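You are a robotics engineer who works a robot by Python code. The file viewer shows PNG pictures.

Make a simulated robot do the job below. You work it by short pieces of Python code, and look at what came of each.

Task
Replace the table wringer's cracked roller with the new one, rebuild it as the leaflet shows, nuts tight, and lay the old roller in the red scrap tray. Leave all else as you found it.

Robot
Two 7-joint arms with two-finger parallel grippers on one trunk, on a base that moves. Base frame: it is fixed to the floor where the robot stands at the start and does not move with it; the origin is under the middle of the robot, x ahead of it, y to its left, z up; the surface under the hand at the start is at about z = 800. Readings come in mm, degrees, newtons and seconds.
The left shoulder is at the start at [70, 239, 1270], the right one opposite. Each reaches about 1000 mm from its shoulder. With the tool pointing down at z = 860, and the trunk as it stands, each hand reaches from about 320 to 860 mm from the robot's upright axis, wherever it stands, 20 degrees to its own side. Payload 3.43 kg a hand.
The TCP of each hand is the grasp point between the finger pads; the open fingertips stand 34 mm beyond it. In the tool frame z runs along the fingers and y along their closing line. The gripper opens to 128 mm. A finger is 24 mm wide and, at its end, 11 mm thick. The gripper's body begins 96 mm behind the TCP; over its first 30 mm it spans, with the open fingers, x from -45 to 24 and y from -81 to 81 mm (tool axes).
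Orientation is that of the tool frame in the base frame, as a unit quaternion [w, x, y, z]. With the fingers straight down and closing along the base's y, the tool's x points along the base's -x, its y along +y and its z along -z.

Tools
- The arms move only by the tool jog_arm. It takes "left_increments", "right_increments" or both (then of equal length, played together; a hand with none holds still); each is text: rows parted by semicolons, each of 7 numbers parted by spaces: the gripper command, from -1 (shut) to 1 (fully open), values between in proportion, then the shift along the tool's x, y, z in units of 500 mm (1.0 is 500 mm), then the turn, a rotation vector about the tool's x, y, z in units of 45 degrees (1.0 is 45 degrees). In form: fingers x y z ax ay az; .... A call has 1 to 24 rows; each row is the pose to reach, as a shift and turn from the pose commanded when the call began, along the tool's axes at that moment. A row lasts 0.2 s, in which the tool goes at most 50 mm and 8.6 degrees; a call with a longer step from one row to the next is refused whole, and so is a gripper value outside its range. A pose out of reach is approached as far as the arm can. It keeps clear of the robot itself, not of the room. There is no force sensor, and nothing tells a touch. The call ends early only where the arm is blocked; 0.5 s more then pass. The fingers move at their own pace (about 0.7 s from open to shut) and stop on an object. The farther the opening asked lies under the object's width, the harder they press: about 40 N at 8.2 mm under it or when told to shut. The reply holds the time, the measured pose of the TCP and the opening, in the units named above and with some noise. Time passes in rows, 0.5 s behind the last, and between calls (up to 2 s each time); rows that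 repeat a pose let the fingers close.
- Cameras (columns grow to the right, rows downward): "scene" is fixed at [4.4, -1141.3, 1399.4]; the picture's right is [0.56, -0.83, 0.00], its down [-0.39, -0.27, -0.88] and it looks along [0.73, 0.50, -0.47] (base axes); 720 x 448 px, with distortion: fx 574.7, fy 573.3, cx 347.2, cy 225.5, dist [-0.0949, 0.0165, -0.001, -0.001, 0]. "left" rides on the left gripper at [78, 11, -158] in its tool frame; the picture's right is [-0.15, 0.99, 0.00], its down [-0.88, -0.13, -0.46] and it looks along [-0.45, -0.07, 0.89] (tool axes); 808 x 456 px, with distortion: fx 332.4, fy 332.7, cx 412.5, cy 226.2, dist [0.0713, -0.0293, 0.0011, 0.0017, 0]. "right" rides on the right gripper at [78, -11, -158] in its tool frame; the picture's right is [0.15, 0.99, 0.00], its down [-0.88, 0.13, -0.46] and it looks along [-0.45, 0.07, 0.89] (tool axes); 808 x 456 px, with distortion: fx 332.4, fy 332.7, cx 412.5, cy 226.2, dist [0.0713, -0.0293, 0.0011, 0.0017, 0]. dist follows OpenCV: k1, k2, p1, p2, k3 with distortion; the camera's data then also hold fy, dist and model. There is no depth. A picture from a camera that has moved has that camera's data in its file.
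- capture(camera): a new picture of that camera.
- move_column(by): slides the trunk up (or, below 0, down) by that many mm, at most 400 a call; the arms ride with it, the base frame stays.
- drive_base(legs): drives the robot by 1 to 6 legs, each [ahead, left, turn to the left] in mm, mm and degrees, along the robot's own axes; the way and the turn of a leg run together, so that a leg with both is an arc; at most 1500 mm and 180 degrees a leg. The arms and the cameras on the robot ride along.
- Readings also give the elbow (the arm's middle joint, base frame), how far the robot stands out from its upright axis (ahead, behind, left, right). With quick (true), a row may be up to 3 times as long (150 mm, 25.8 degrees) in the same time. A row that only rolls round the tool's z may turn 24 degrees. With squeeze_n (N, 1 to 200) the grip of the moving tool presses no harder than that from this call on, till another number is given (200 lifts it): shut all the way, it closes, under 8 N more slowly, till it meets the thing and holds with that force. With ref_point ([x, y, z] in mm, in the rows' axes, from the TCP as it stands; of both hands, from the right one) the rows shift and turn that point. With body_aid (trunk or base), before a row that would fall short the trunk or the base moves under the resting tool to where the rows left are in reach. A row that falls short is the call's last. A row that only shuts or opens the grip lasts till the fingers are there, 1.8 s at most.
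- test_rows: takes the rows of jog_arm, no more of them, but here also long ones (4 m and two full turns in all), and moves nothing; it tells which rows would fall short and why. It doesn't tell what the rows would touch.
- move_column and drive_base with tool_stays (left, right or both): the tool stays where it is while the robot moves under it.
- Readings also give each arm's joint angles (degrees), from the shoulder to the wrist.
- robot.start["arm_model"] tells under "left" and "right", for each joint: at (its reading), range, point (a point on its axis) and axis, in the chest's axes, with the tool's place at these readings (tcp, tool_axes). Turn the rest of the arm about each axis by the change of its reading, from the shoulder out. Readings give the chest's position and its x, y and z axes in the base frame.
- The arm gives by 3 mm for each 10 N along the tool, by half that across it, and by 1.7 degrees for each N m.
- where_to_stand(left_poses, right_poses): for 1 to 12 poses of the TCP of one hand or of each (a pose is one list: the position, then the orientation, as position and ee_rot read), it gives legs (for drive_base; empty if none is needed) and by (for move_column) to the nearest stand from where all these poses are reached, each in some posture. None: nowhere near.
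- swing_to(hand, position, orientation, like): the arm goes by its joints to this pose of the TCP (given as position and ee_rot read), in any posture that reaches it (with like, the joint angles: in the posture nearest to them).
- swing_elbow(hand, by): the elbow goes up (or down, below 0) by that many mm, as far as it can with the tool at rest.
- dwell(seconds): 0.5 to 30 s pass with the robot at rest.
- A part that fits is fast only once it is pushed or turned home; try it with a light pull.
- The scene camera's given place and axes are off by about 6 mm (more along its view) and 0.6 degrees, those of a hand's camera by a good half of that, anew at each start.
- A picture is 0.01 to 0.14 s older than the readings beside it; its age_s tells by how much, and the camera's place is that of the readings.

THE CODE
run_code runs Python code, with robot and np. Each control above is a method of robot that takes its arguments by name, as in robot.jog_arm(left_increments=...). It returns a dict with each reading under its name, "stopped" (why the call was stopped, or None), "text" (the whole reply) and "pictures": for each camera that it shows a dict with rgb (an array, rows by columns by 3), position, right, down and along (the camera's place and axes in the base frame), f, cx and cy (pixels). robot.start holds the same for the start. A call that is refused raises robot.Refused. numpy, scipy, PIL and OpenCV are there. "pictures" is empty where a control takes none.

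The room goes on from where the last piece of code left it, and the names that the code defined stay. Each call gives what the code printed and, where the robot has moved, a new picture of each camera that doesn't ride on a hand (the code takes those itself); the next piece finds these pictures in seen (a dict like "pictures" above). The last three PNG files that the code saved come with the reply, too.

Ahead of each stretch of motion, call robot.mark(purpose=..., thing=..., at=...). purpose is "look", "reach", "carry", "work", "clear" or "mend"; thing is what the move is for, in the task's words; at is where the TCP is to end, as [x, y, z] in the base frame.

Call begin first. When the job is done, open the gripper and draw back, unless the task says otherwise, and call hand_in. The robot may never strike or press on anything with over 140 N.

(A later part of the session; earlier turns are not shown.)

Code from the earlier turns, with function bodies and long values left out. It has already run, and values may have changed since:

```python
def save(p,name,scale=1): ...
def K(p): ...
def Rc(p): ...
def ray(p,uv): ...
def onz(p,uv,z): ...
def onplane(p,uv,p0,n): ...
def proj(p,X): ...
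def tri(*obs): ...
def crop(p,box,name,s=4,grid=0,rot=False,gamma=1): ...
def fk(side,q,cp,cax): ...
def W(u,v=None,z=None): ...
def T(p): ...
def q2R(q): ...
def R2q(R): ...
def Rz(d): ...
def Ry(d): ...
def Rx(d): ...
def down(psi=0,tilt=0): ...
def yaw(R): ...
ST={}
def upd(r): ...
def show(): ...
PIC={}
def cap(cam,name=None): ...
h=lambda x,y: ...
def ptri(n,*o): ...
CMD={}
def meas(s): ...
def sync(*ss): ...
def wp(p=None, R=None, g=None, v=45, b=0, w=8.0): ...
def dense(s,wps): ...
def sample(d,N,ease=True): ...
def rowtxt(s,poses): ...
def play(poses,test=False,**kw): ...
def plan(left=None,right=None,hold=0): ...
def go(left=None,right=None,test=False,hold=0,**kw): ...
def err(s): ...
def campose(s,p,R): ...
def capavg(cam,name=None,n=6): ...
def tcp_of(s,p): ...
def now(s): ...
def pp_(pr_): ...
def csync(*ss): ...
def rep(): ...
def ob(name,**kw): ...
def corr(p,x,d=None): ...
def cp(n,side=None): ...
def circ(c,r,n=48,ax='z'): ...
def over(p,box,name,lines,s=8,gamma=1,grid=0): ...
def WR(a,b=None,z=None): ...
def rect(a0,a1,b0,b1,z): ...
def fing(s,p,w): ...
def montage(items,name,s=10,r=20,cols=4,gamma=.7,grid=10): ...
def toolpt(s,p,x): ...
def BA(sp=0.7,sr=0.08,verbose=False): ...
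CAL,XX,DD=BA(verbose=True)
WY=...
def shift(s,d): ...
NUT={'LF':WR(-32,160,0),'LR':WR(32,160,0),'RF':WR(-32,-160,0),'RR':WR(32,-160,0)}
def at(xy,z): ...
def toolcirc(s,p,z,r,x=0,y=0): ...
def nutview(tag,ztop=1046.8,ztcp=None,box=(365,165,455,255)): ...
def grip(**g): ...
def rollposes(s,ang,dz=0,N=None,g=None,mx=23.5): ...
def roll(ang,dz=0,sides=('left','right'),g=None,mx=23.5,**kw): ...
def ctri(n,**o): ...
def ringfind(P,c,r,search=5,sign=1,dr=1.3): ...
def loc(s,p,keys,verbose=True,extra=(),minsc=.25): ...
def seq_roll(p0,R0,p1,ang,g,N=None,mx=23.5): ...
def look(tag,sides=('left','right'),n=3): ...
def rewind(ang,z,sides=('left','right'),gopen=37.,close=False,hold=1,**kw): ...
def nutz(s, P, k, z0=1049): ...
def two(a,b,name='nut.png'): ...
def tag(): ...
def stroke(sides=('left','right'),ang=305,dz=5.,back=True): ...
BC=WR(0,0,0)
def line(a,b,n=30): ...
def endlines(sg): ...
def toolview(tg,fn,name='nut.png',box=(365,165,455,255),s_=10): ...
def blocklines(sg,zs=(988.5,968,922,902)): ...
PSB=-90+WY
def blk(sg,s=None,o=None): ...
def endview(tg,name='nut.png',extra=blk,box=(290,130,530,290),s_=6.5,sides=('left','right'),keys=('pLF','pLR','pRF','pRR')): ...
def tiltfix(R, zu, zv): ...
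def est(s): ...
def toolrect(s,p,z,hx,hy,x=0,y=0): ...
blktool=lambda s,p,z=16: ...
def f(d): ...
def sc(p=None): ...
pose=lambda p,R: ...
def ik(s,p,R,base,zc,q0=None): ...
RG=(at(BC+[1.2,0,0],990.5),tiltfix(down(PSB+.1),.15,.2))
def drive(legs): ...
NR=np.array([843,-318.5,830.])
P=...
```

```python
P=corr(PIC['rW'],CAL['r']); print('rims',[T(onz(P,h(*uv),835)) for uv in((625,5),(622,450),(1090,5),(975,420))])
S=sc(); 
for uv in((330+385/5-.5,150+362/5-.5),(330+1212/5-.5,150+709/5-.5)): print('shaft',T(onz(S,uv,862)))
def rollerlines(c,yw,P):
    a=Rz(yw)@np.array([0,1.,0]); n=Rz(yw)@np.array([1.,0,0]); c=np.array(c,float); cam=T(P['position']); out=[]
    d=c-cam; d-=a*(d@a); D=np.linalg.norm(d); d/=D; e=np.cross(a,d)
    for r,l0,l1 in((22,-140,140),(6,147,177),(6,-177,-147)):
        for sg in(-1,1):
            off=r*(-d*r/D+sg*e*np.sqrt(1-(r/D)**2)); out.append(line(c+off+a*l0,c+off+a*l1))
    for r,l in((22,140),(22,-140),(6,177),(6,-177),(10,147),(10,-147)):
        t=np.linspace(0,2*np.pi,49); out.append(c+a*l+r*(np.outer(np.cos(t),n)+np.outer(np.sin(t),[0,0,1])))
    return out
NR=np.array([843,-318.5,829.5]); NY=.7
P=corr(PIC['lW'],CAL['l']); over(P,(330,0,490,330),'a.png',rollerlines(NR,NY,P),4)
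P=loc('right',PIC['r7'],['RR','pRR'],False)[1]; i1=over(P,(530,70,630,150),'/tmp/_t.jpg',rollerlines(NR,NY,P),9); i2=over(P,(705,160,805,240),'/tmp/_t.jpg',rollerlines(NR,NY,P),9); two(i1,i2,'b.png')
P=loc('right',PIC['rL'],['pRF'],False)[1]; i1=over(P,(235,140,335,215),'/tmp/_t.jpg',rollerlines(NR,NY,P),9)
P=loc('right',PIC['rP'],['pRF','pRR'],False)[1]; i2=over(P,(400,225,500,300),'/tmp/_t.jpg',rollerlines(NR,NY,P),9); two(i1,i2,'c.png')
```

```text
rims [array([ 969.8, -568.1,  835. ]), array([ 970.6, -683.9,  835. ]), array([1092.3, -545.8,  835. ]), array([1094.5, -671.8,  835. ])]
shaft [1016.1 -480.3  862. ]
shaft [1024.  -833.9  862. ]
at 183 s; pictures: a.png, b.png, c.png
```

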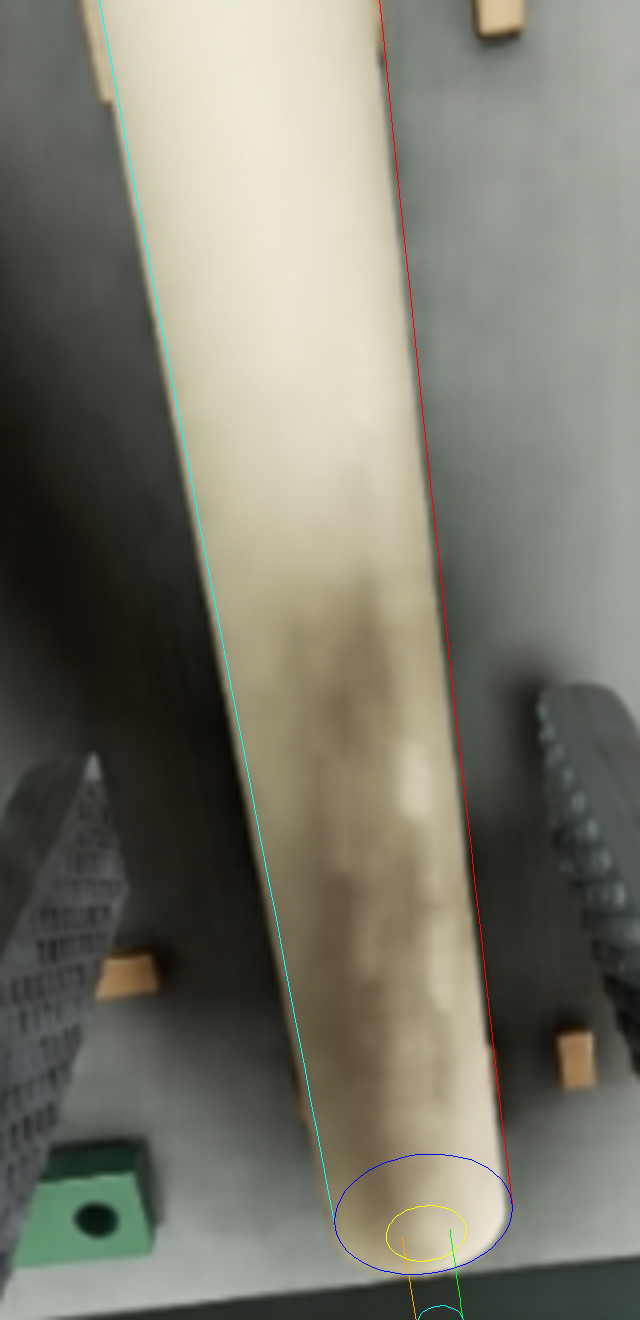

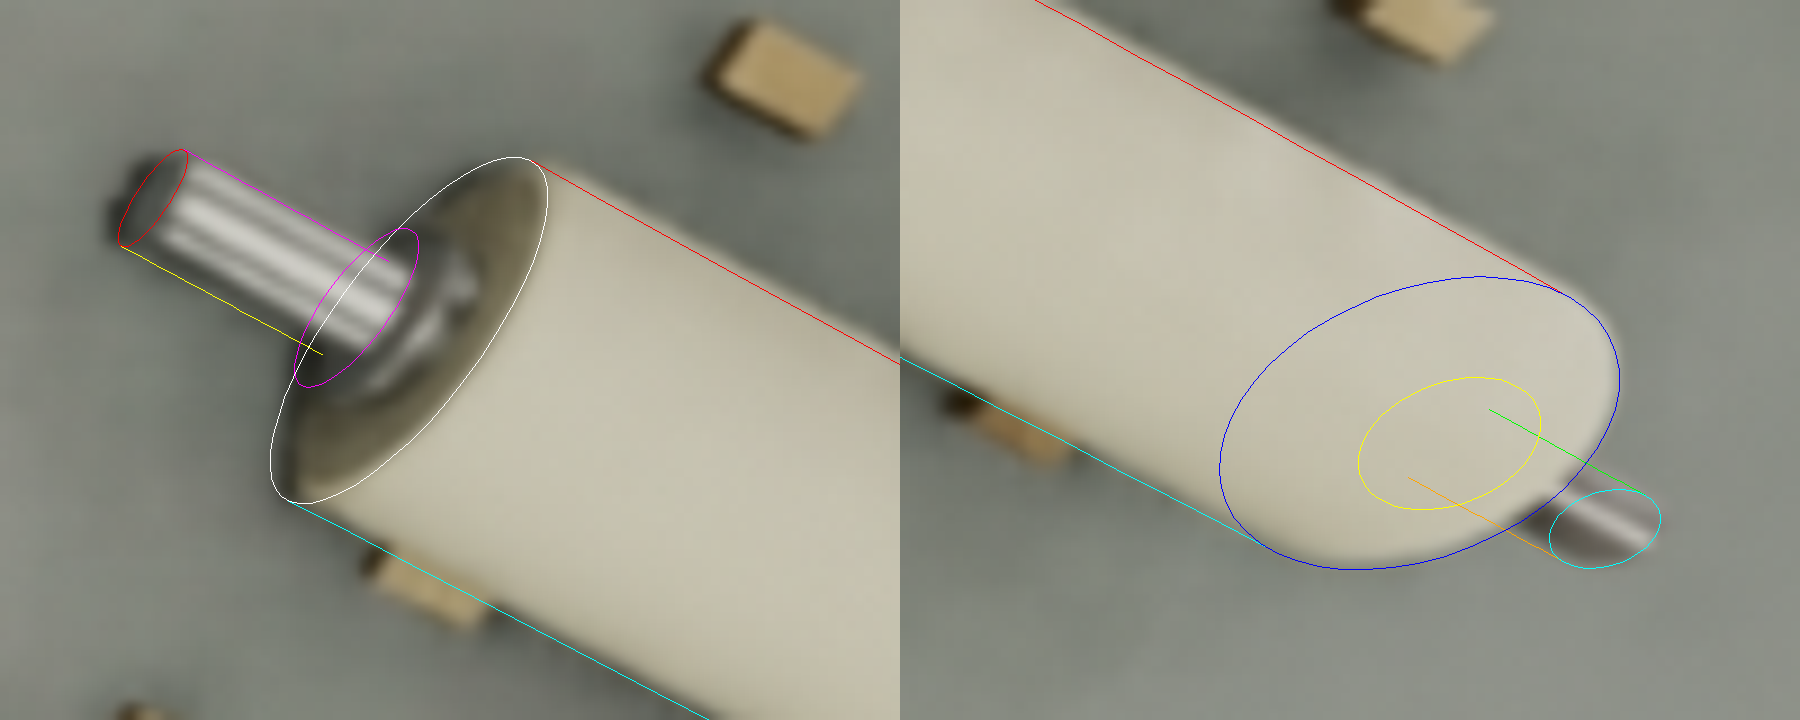

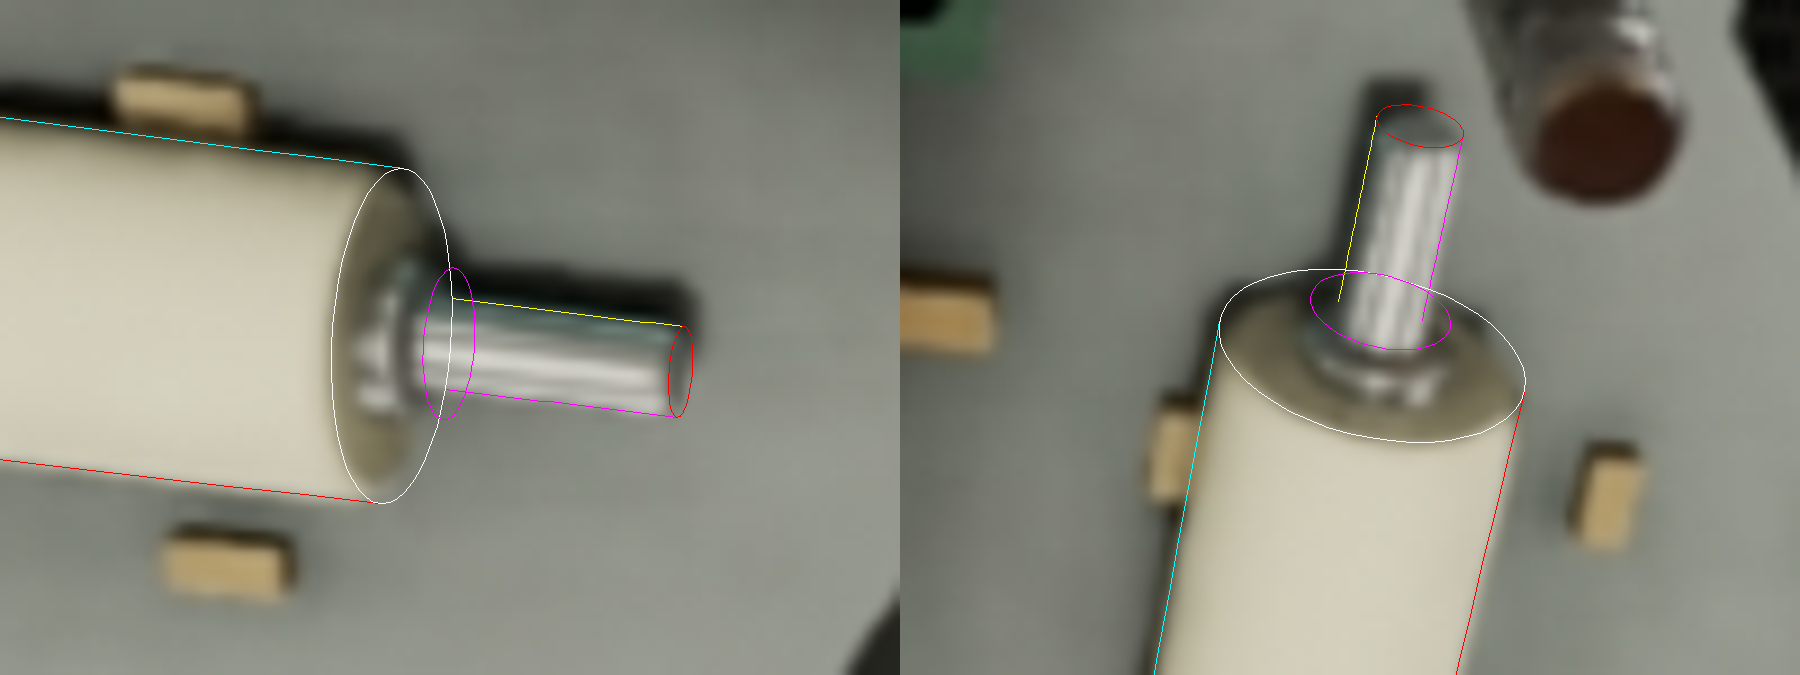

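```python
NG=(np.array([844.2,-319.3,853.5]),down(-89.15))
go(right=[wp((1025,-657,856),v=14),wp((1025,-657,846),v=5)],left=[wp(NG[0]+[0,0,15],NG[1],v=25),wp(NG[0],g=62,v=8)],hold=1); rep()
robot.mark(purpose='clear',thing='cracked roller',at=W(1000,-657,930).tolist())
grip(right=55); rep()
p=capavg('left','lX'); over(corr(p,CAL['l']),(330,0,490,330),'a.png',rollerlines(NR,NY,corr(p,CAL['l'])),4)
save(capavg('right','rX'),'r.png',2); crop(cap('scene'),(330,150,640,370),'c.png',5)
```

```text
left cmd [844.2, -319.3, 853.5] yaw -89.15 zdir [0.0, 0.0] | cam [842.7, -318.5, 853.2] yaw -89.45 zdir [0.01, -0.03] | read [ 844.9 -318.   852.3] w 62.6 q [61.4, 15.4, -91.5, 72.6, 65.3, -73.4, -28.0]
right cmd [1025.0, -657.0, 846.0] yaw -89.33 zdir [17.71, 0.0] | cam [1022.1, -660.0, 847.5] yaw -89.53 zdir [17.61, 0.19] | read [1021.8 -659.9  847.3] w 43.3 q [62.0, 22.9, -84.9, 44.3, -113.2, 51.0, -62.9]
t 184.2
left cmd [844.2, -319.3, 853.5] yaw -89.15 zdir [0.0, 0.0] | cam [842.5, -318.3, 853.1] yaw -89.45 zdir [0.04, -0.04] | read [ 844.8 -317.8  852.2] w 62.6 q [61.4, 15.3, -91.5, 72.5, 65.3, -73.4, -28.1]
right cmd [1025.0, -657.0, 846.0] yaw -89.33 zdir [17.71, 0.0] | cam [1021.7, -660.1, 848.3] yaw -89.62 zdir [17.5, 0.06] | read [1022.2 -659.7  847.1] w 54.9 q [62.1, 22.6, -84.9, 43.7, -113.0, 51.0, -63.4]
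t 184.8
at 185 s; pictures: scene, a.png, r.png, c.png
```

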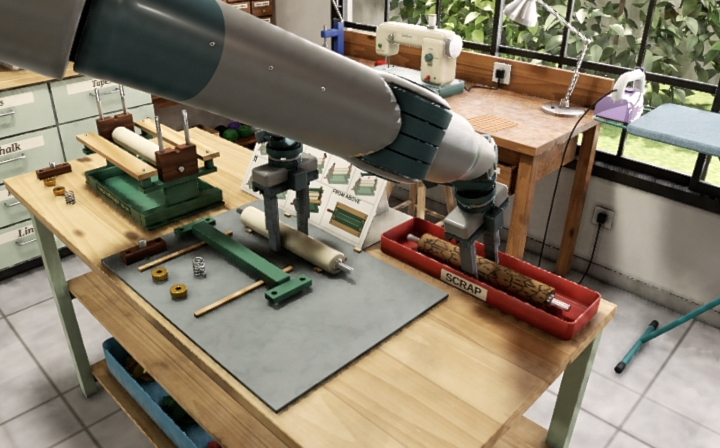

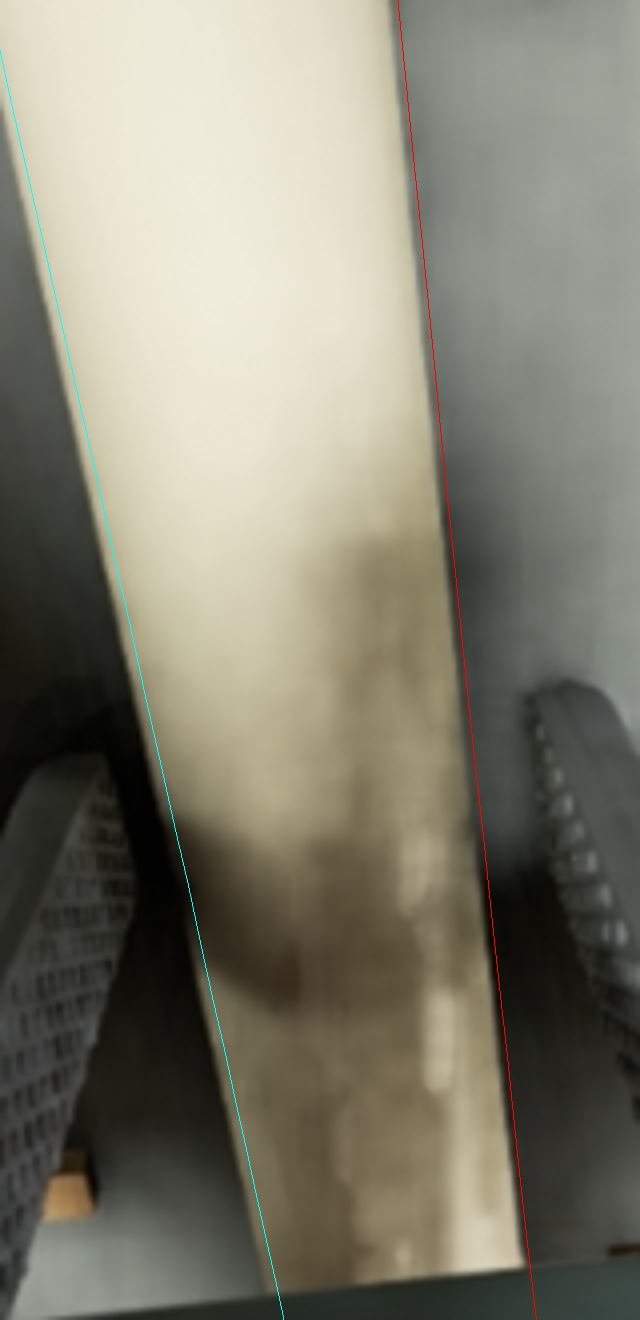

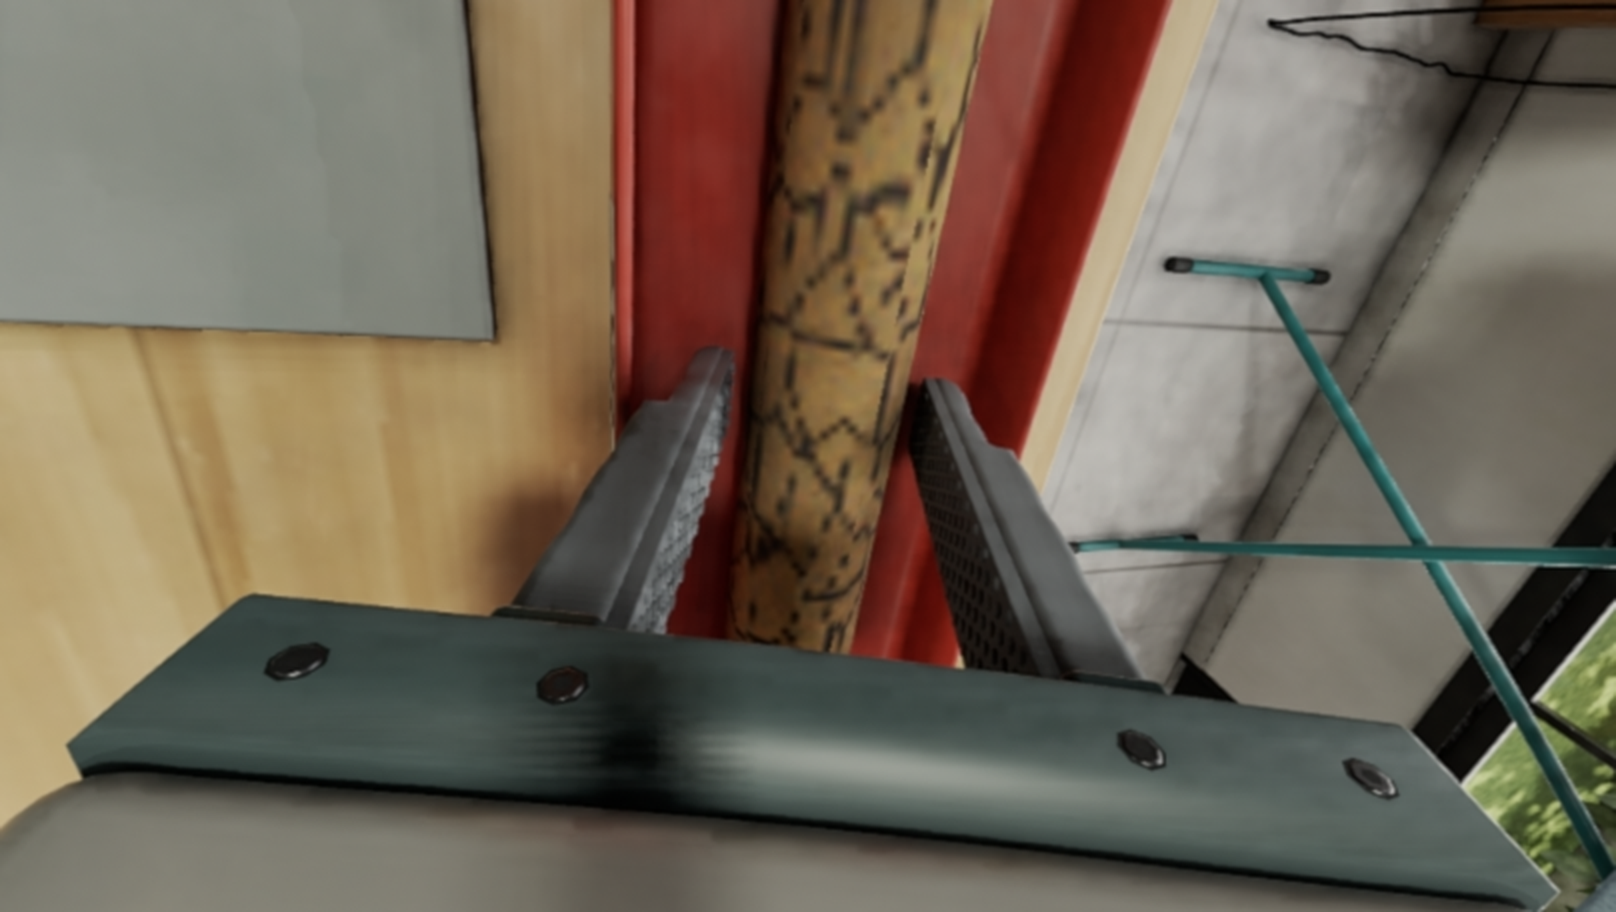

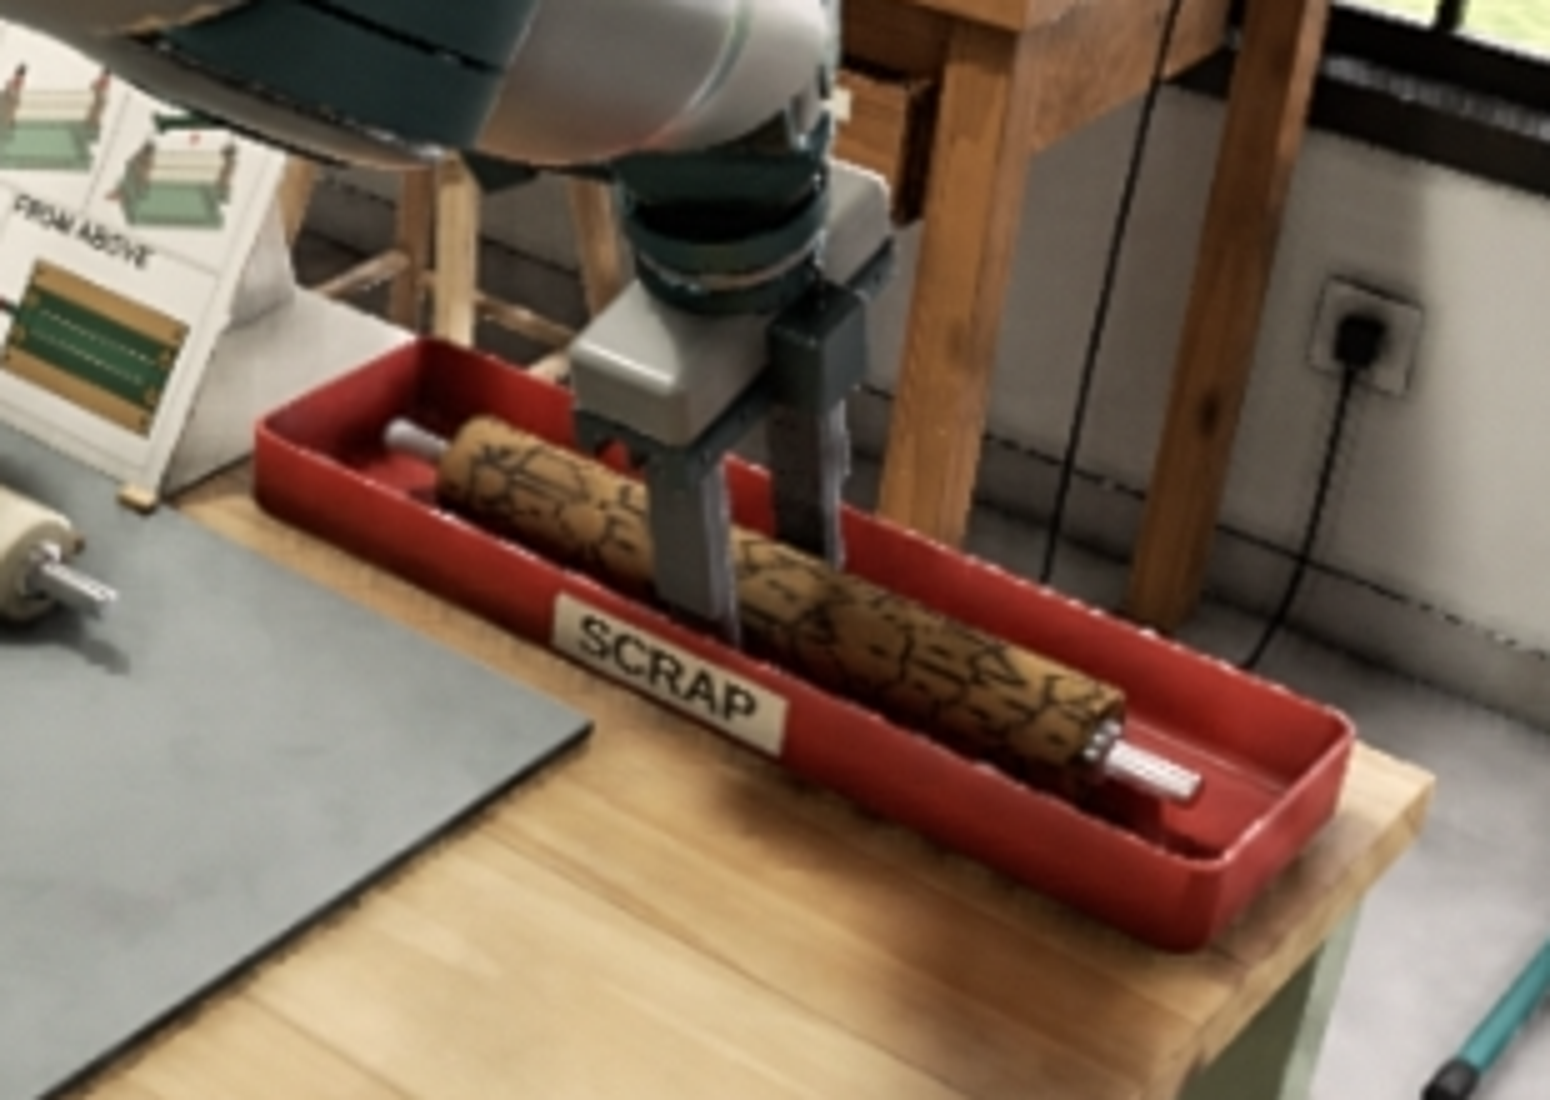

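```python
robot.mark(purpose='reach',thing='new roller',at=W(NG[0]).tolist())
grip(left=0); rep(); NEWG=now('left'); capavg('left','lY')
assert 38<ST['left_grip_width']<47
robot.mark(purpose='carry',thing='new roller',at=W(at(BC,990.5)).tolist())
zt=T(CMD['right'][1][:,2])
P=plan(left=[wp(NG[0]+[0,0,20],v=10,b=5),wp(NG[0]+[-15,15,170],b=60,v=35),wp((815,-240,1116),down(PSB+.2),v=35)],
       right=[wp(np.array([1025,-657,846])-zt*70,v=25,b=25),wp((930,-620,1060),down(-50,8),b=80),wp((805,-485,1130),down(0))])
play(P,test=True); play(P); rep()
save(capavg('right','rY'),'r.png',2); save(capavg('left','lZ'),'l.png',2)
```

```text
left cmd [844.2, -319.3, 853.5] yaw -89.15 zdir [0.0, 0.0] | cam [842.1, -318.6, 853.0] yaw -89.43 zdir [-0.23, -0.03] | read [ 843.5 -317.9  850.9] w 43.3 q [61.4, 15.3, -91.5, 72.4, 65.6, -73.5, -28.3]
right cmd [1025.0, -657.0, 846.0] yaw -89.33 zdir [17.71, 0.0] | cam [1021.8, -660.0, 848.2] yaw -89.62 zdir [17.42, 0.07] | read [1022.3 -659.7  847.1] w 54.9 q [62.1, 22.6, -84.9, 43.6, -112.9, 51.1, -63.5]
t 185.8
16 rows: every row is in reach
left cmd [815.0, -240.0, 1116.0] yaw -90.44 zdir [0.0, 0.0] | cam [814.0, -239.6, 1117.2] yaw -90.40 zdir [-0.23, 0.02] | read [ 813.9 -239.3 1115.9] w 43.3 q [80.1, 32.1, -83.0, 103.1, 82.0, -93.5, -20.0]
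right cmd [805.0, -485.0, 1130.0] yaw 0.00 zdir [-0.0, -0.0] | cam [802.7, -488.2, 1128.1] yaw -0.32 zdir [-0.11, -0.23] | read [ 802.3 -487.  1129.3] w 55.4 q [85.5, 30.5, -88.8, 104.9, -94.4, 90.0, -105.6]
t 190.4
at 190 s; pictures: scene, r.png, l.png
```

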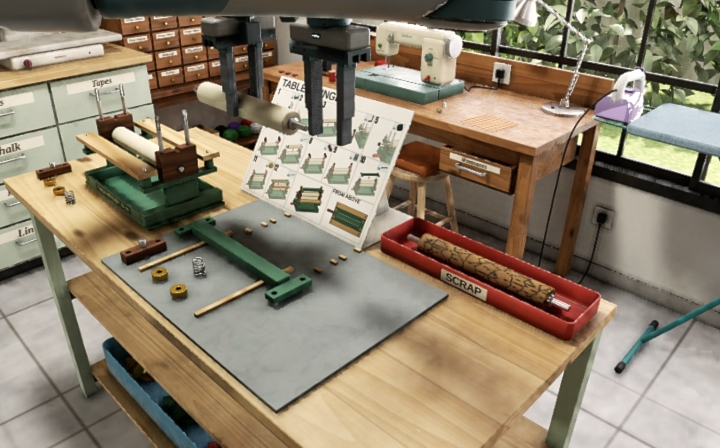

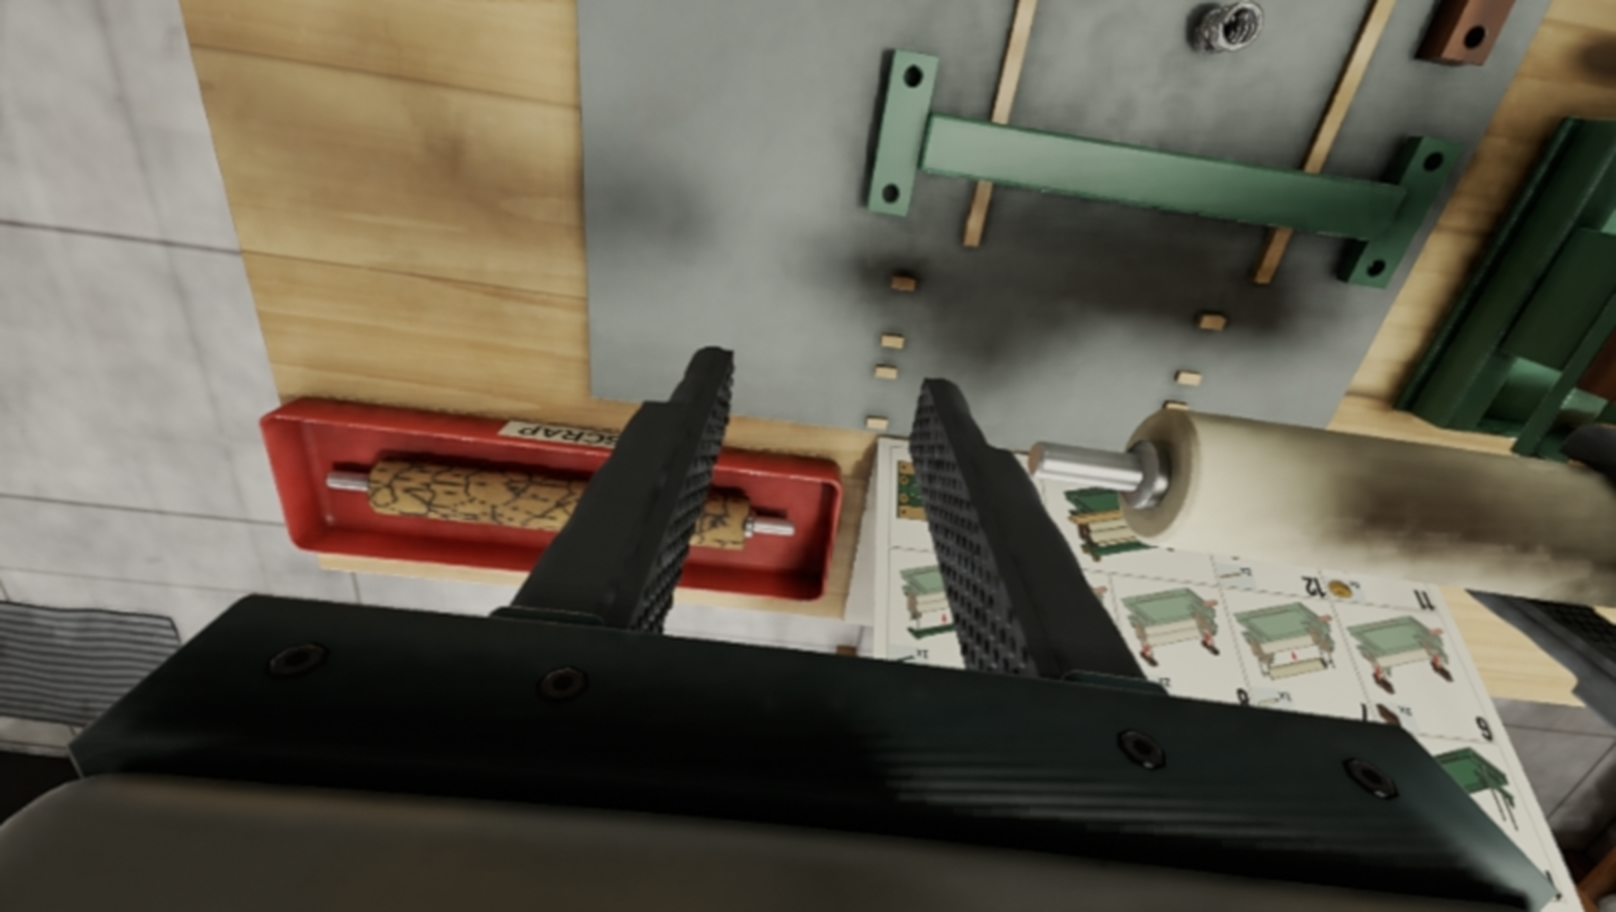

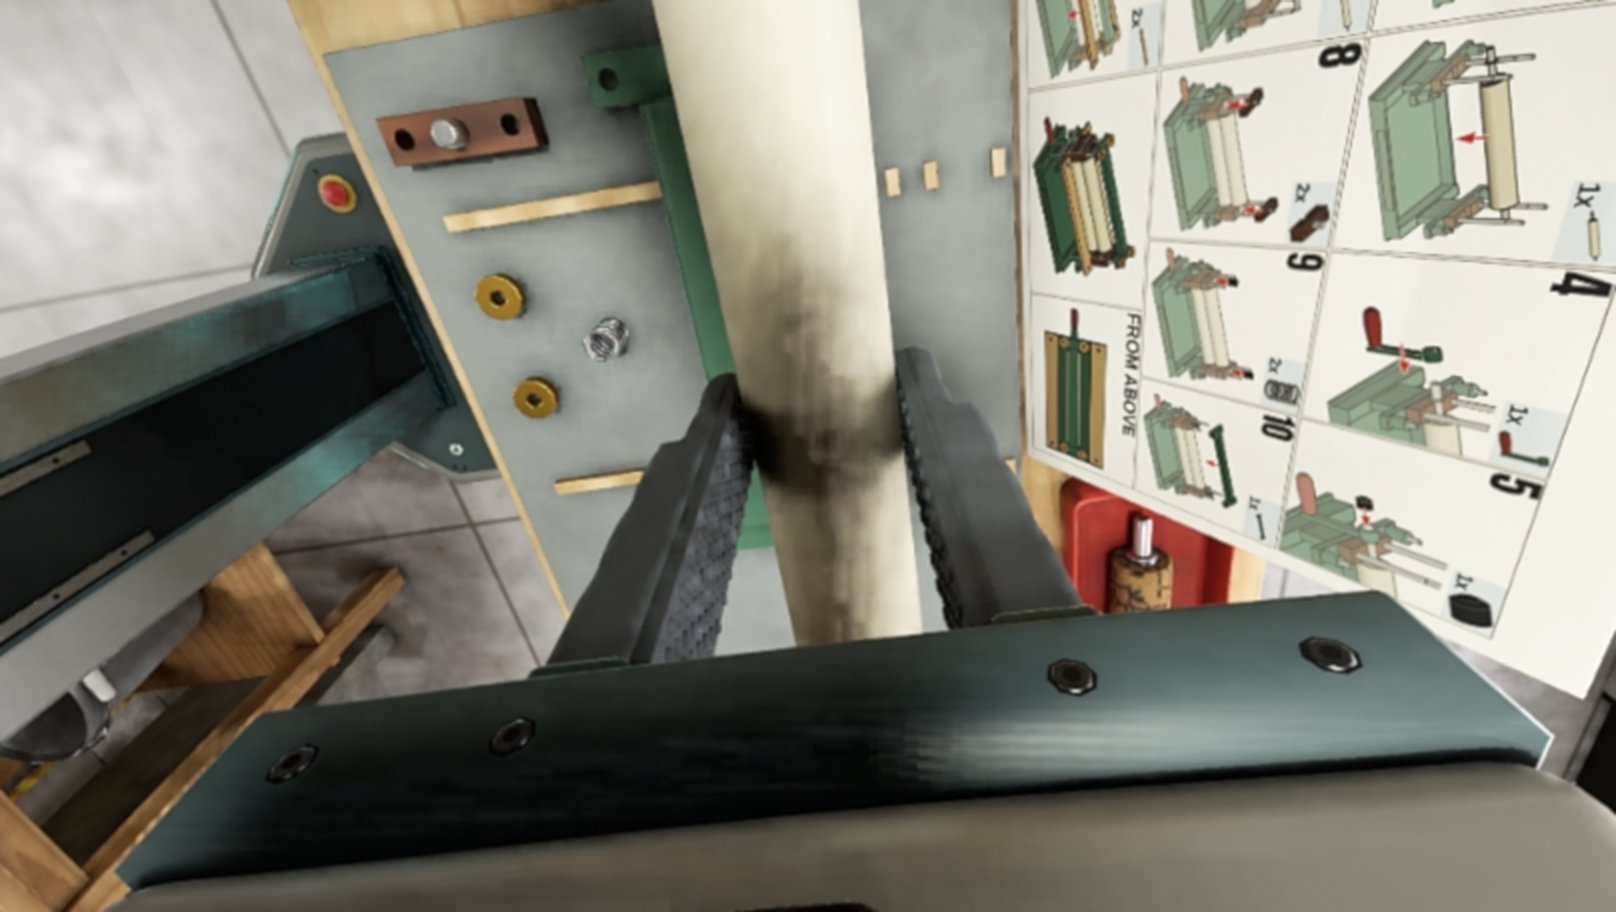

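```python
def estpose(s):
    (p,R),(p2,R2)=now(s),meas(s); return .5*(p+p2+W(*((-1.1,0,1.3) if s=='left' else (-.4,0,.4)))),R
upd(robot.drive_base(legs=[[-44,376,0]])); print(ST['stopped'],T([*ST['robot x, y, heading'][:2],0]),ST['robot x, y, heading'])
for s in CMD:
    p,R=estpose(s); y0=yaw(R)+(.1 if s=='left' else .25); CMD[s]=(p,down(y0))
rep()
p=capavg('right','rZ'); orr=loc('right',p,['pRF','pRR','pLF','pLR'],minsc=.4); save(p,'r.png',2)
p=capavg('left','la'); ol=loc('left',p,['pRF','pRR','pLF','pLR'],minsc=.4); save(p,'l.png',2)
```

```text
None [171.5  12.5   0. ] [170.8, -19.6, -10.8]
left cmd [770.4, 146.7, 1116.5] yaw -89.96 zdir [0.0, 0.0] | cam [770.1, 146.6, 1116.3] yaw -90.06 zdir [-0.24, 0.03] | read [ 771.9  146.8 1115.4] w 43.3 q [80.1, 32.1, -83.0, 103.1, 82.0, -93.5, -20.0]
right cmd [760.4, -102.6, 1129.4] yaw 0.21 zdir [0.0, 0.0] | cam [760.8, -102.7, 1129.4] yaw -0.04 zdir [-0.1, -0.09] | read [ 760.4 -102.4 1128.9] w 55.4 q [85.5, 30.6, -88.7, 104.8, -94.3, 89.9, -105.7]
t 193.3
right loc [759.4, -101.3, 1129.7] yaw -0.03 zdir [-0.12, -0.06] d [-1.3  1.3  0.3] [('pRF', np.float64(0.55), [0.0, -0.0])]
left loc [770.1, 146.6, 1116.3] yaw -90.06 zdir [-0.24, 0.03] d [0. 0. 0.] []
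at 193 s; pictures: scene, r.png, l.png
```

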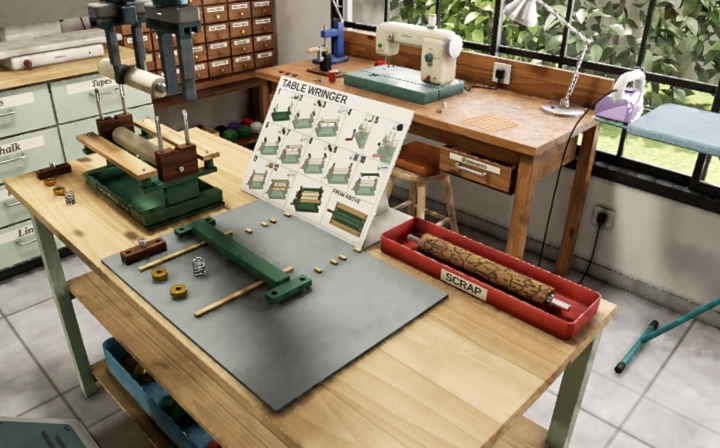

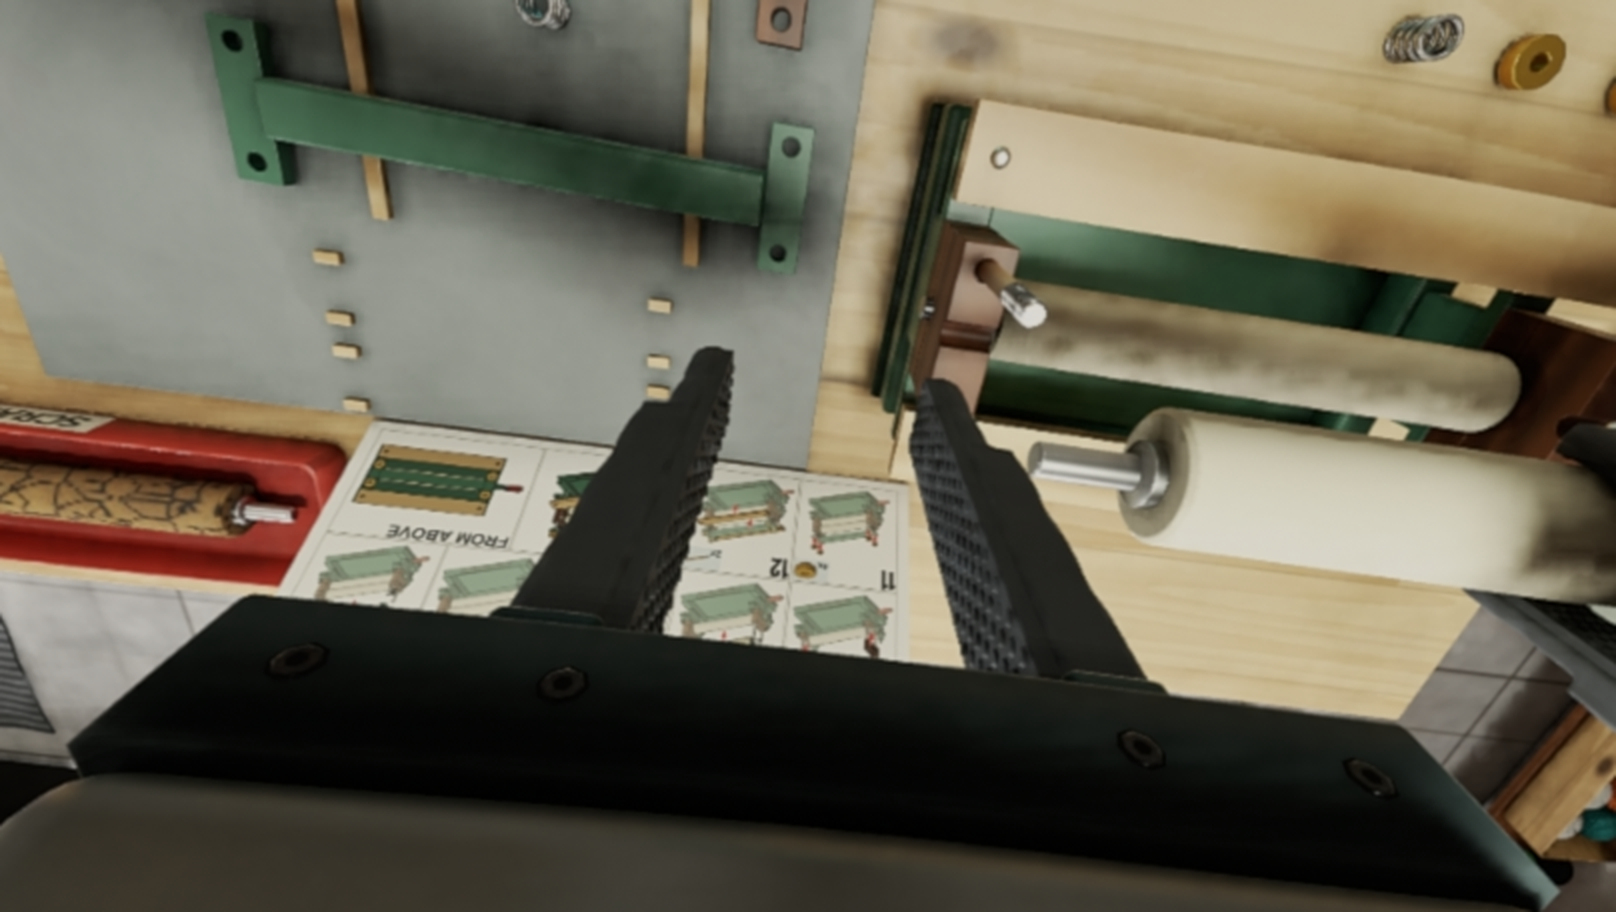

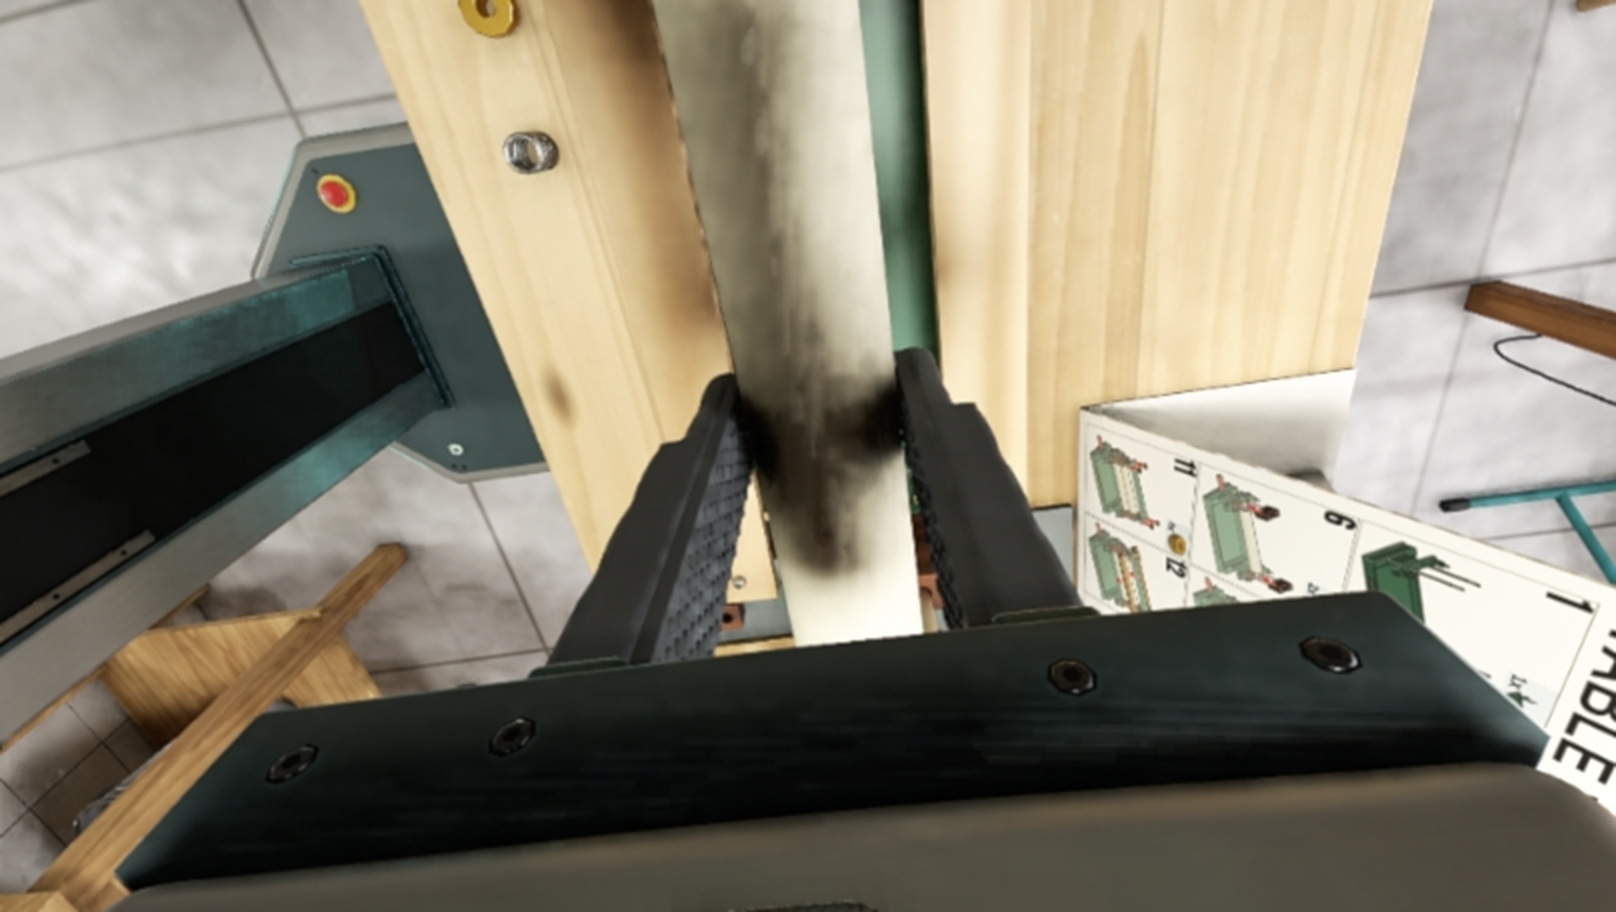

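```python
RS=np.array([BC[0],BC[1]+.2,990.5])
go(left=[wp(RS+[0,0,105],down(PSB+.1),b=10,v=25),wp(RS+[0,0,16],v=25)],hold=1); rep()
p=capavg('right','rb'); orr=loc('right',p,['pRF'],minsc=.4,extra=[(at(NUT['RF'],1045.5),h(1034,316))])
c=T(estpose('left')[0])-[0,0,23.5]; print(c)
over(orr[1],(450,100,600,215),'a.png',rollerlines(at(BC,c[2]),WY,orr[1])+[rect(-44,44,-148,-172,967)],10,gamma=.7)
over(orr[1],(700,150,808,260),'b.png',rollerlines(at(BC,c[2]),WY,orr[1])+[rect(-44,44,148,172,967)],10,gamma=.7)
crop(cap('scene'),(80,70,240,180),'c.png',8)
```

```text
left cmd [770.0, 130.9, 1006.5] yaw -90.54 zdir [0.0, 0.0] | cam [768.8, 130.0, 1006.1] yaw -90.74 zdir [-0.29, 0.12] | read [ 771.1  130.2 1005.2] w 43.3 q [71.2, 29.3, -87.0, 97.9, 72.7, -86.2, -22.0]
right cmd [760.4, -102.6, 1129.4] yaw 0.21 zdir [0.0, 0.0] | cam [762.1, -103.4, 1128.6] yaw -0.02 zdir [-0.17, 0.01] | read [ 761.  -103.9 1129.8] w 55.4 q [85.5, 30.6, -88.7, 104.9, -94.3, 89.9, -105.7]
t 195.0
right loc [759.7, -101.9, 1128.5] yaw 0.03 zdir [-0.13, -0.07] d [-2.4  1.7 -0.1] [('pRF', np.float64(0.54), [-0.8, 0.1]), ('x', 1, [0.5, -0.1])]
[769.4 130.1 982.8]
at 195 s; pictures: scene, a.png, b.png, c.png
```

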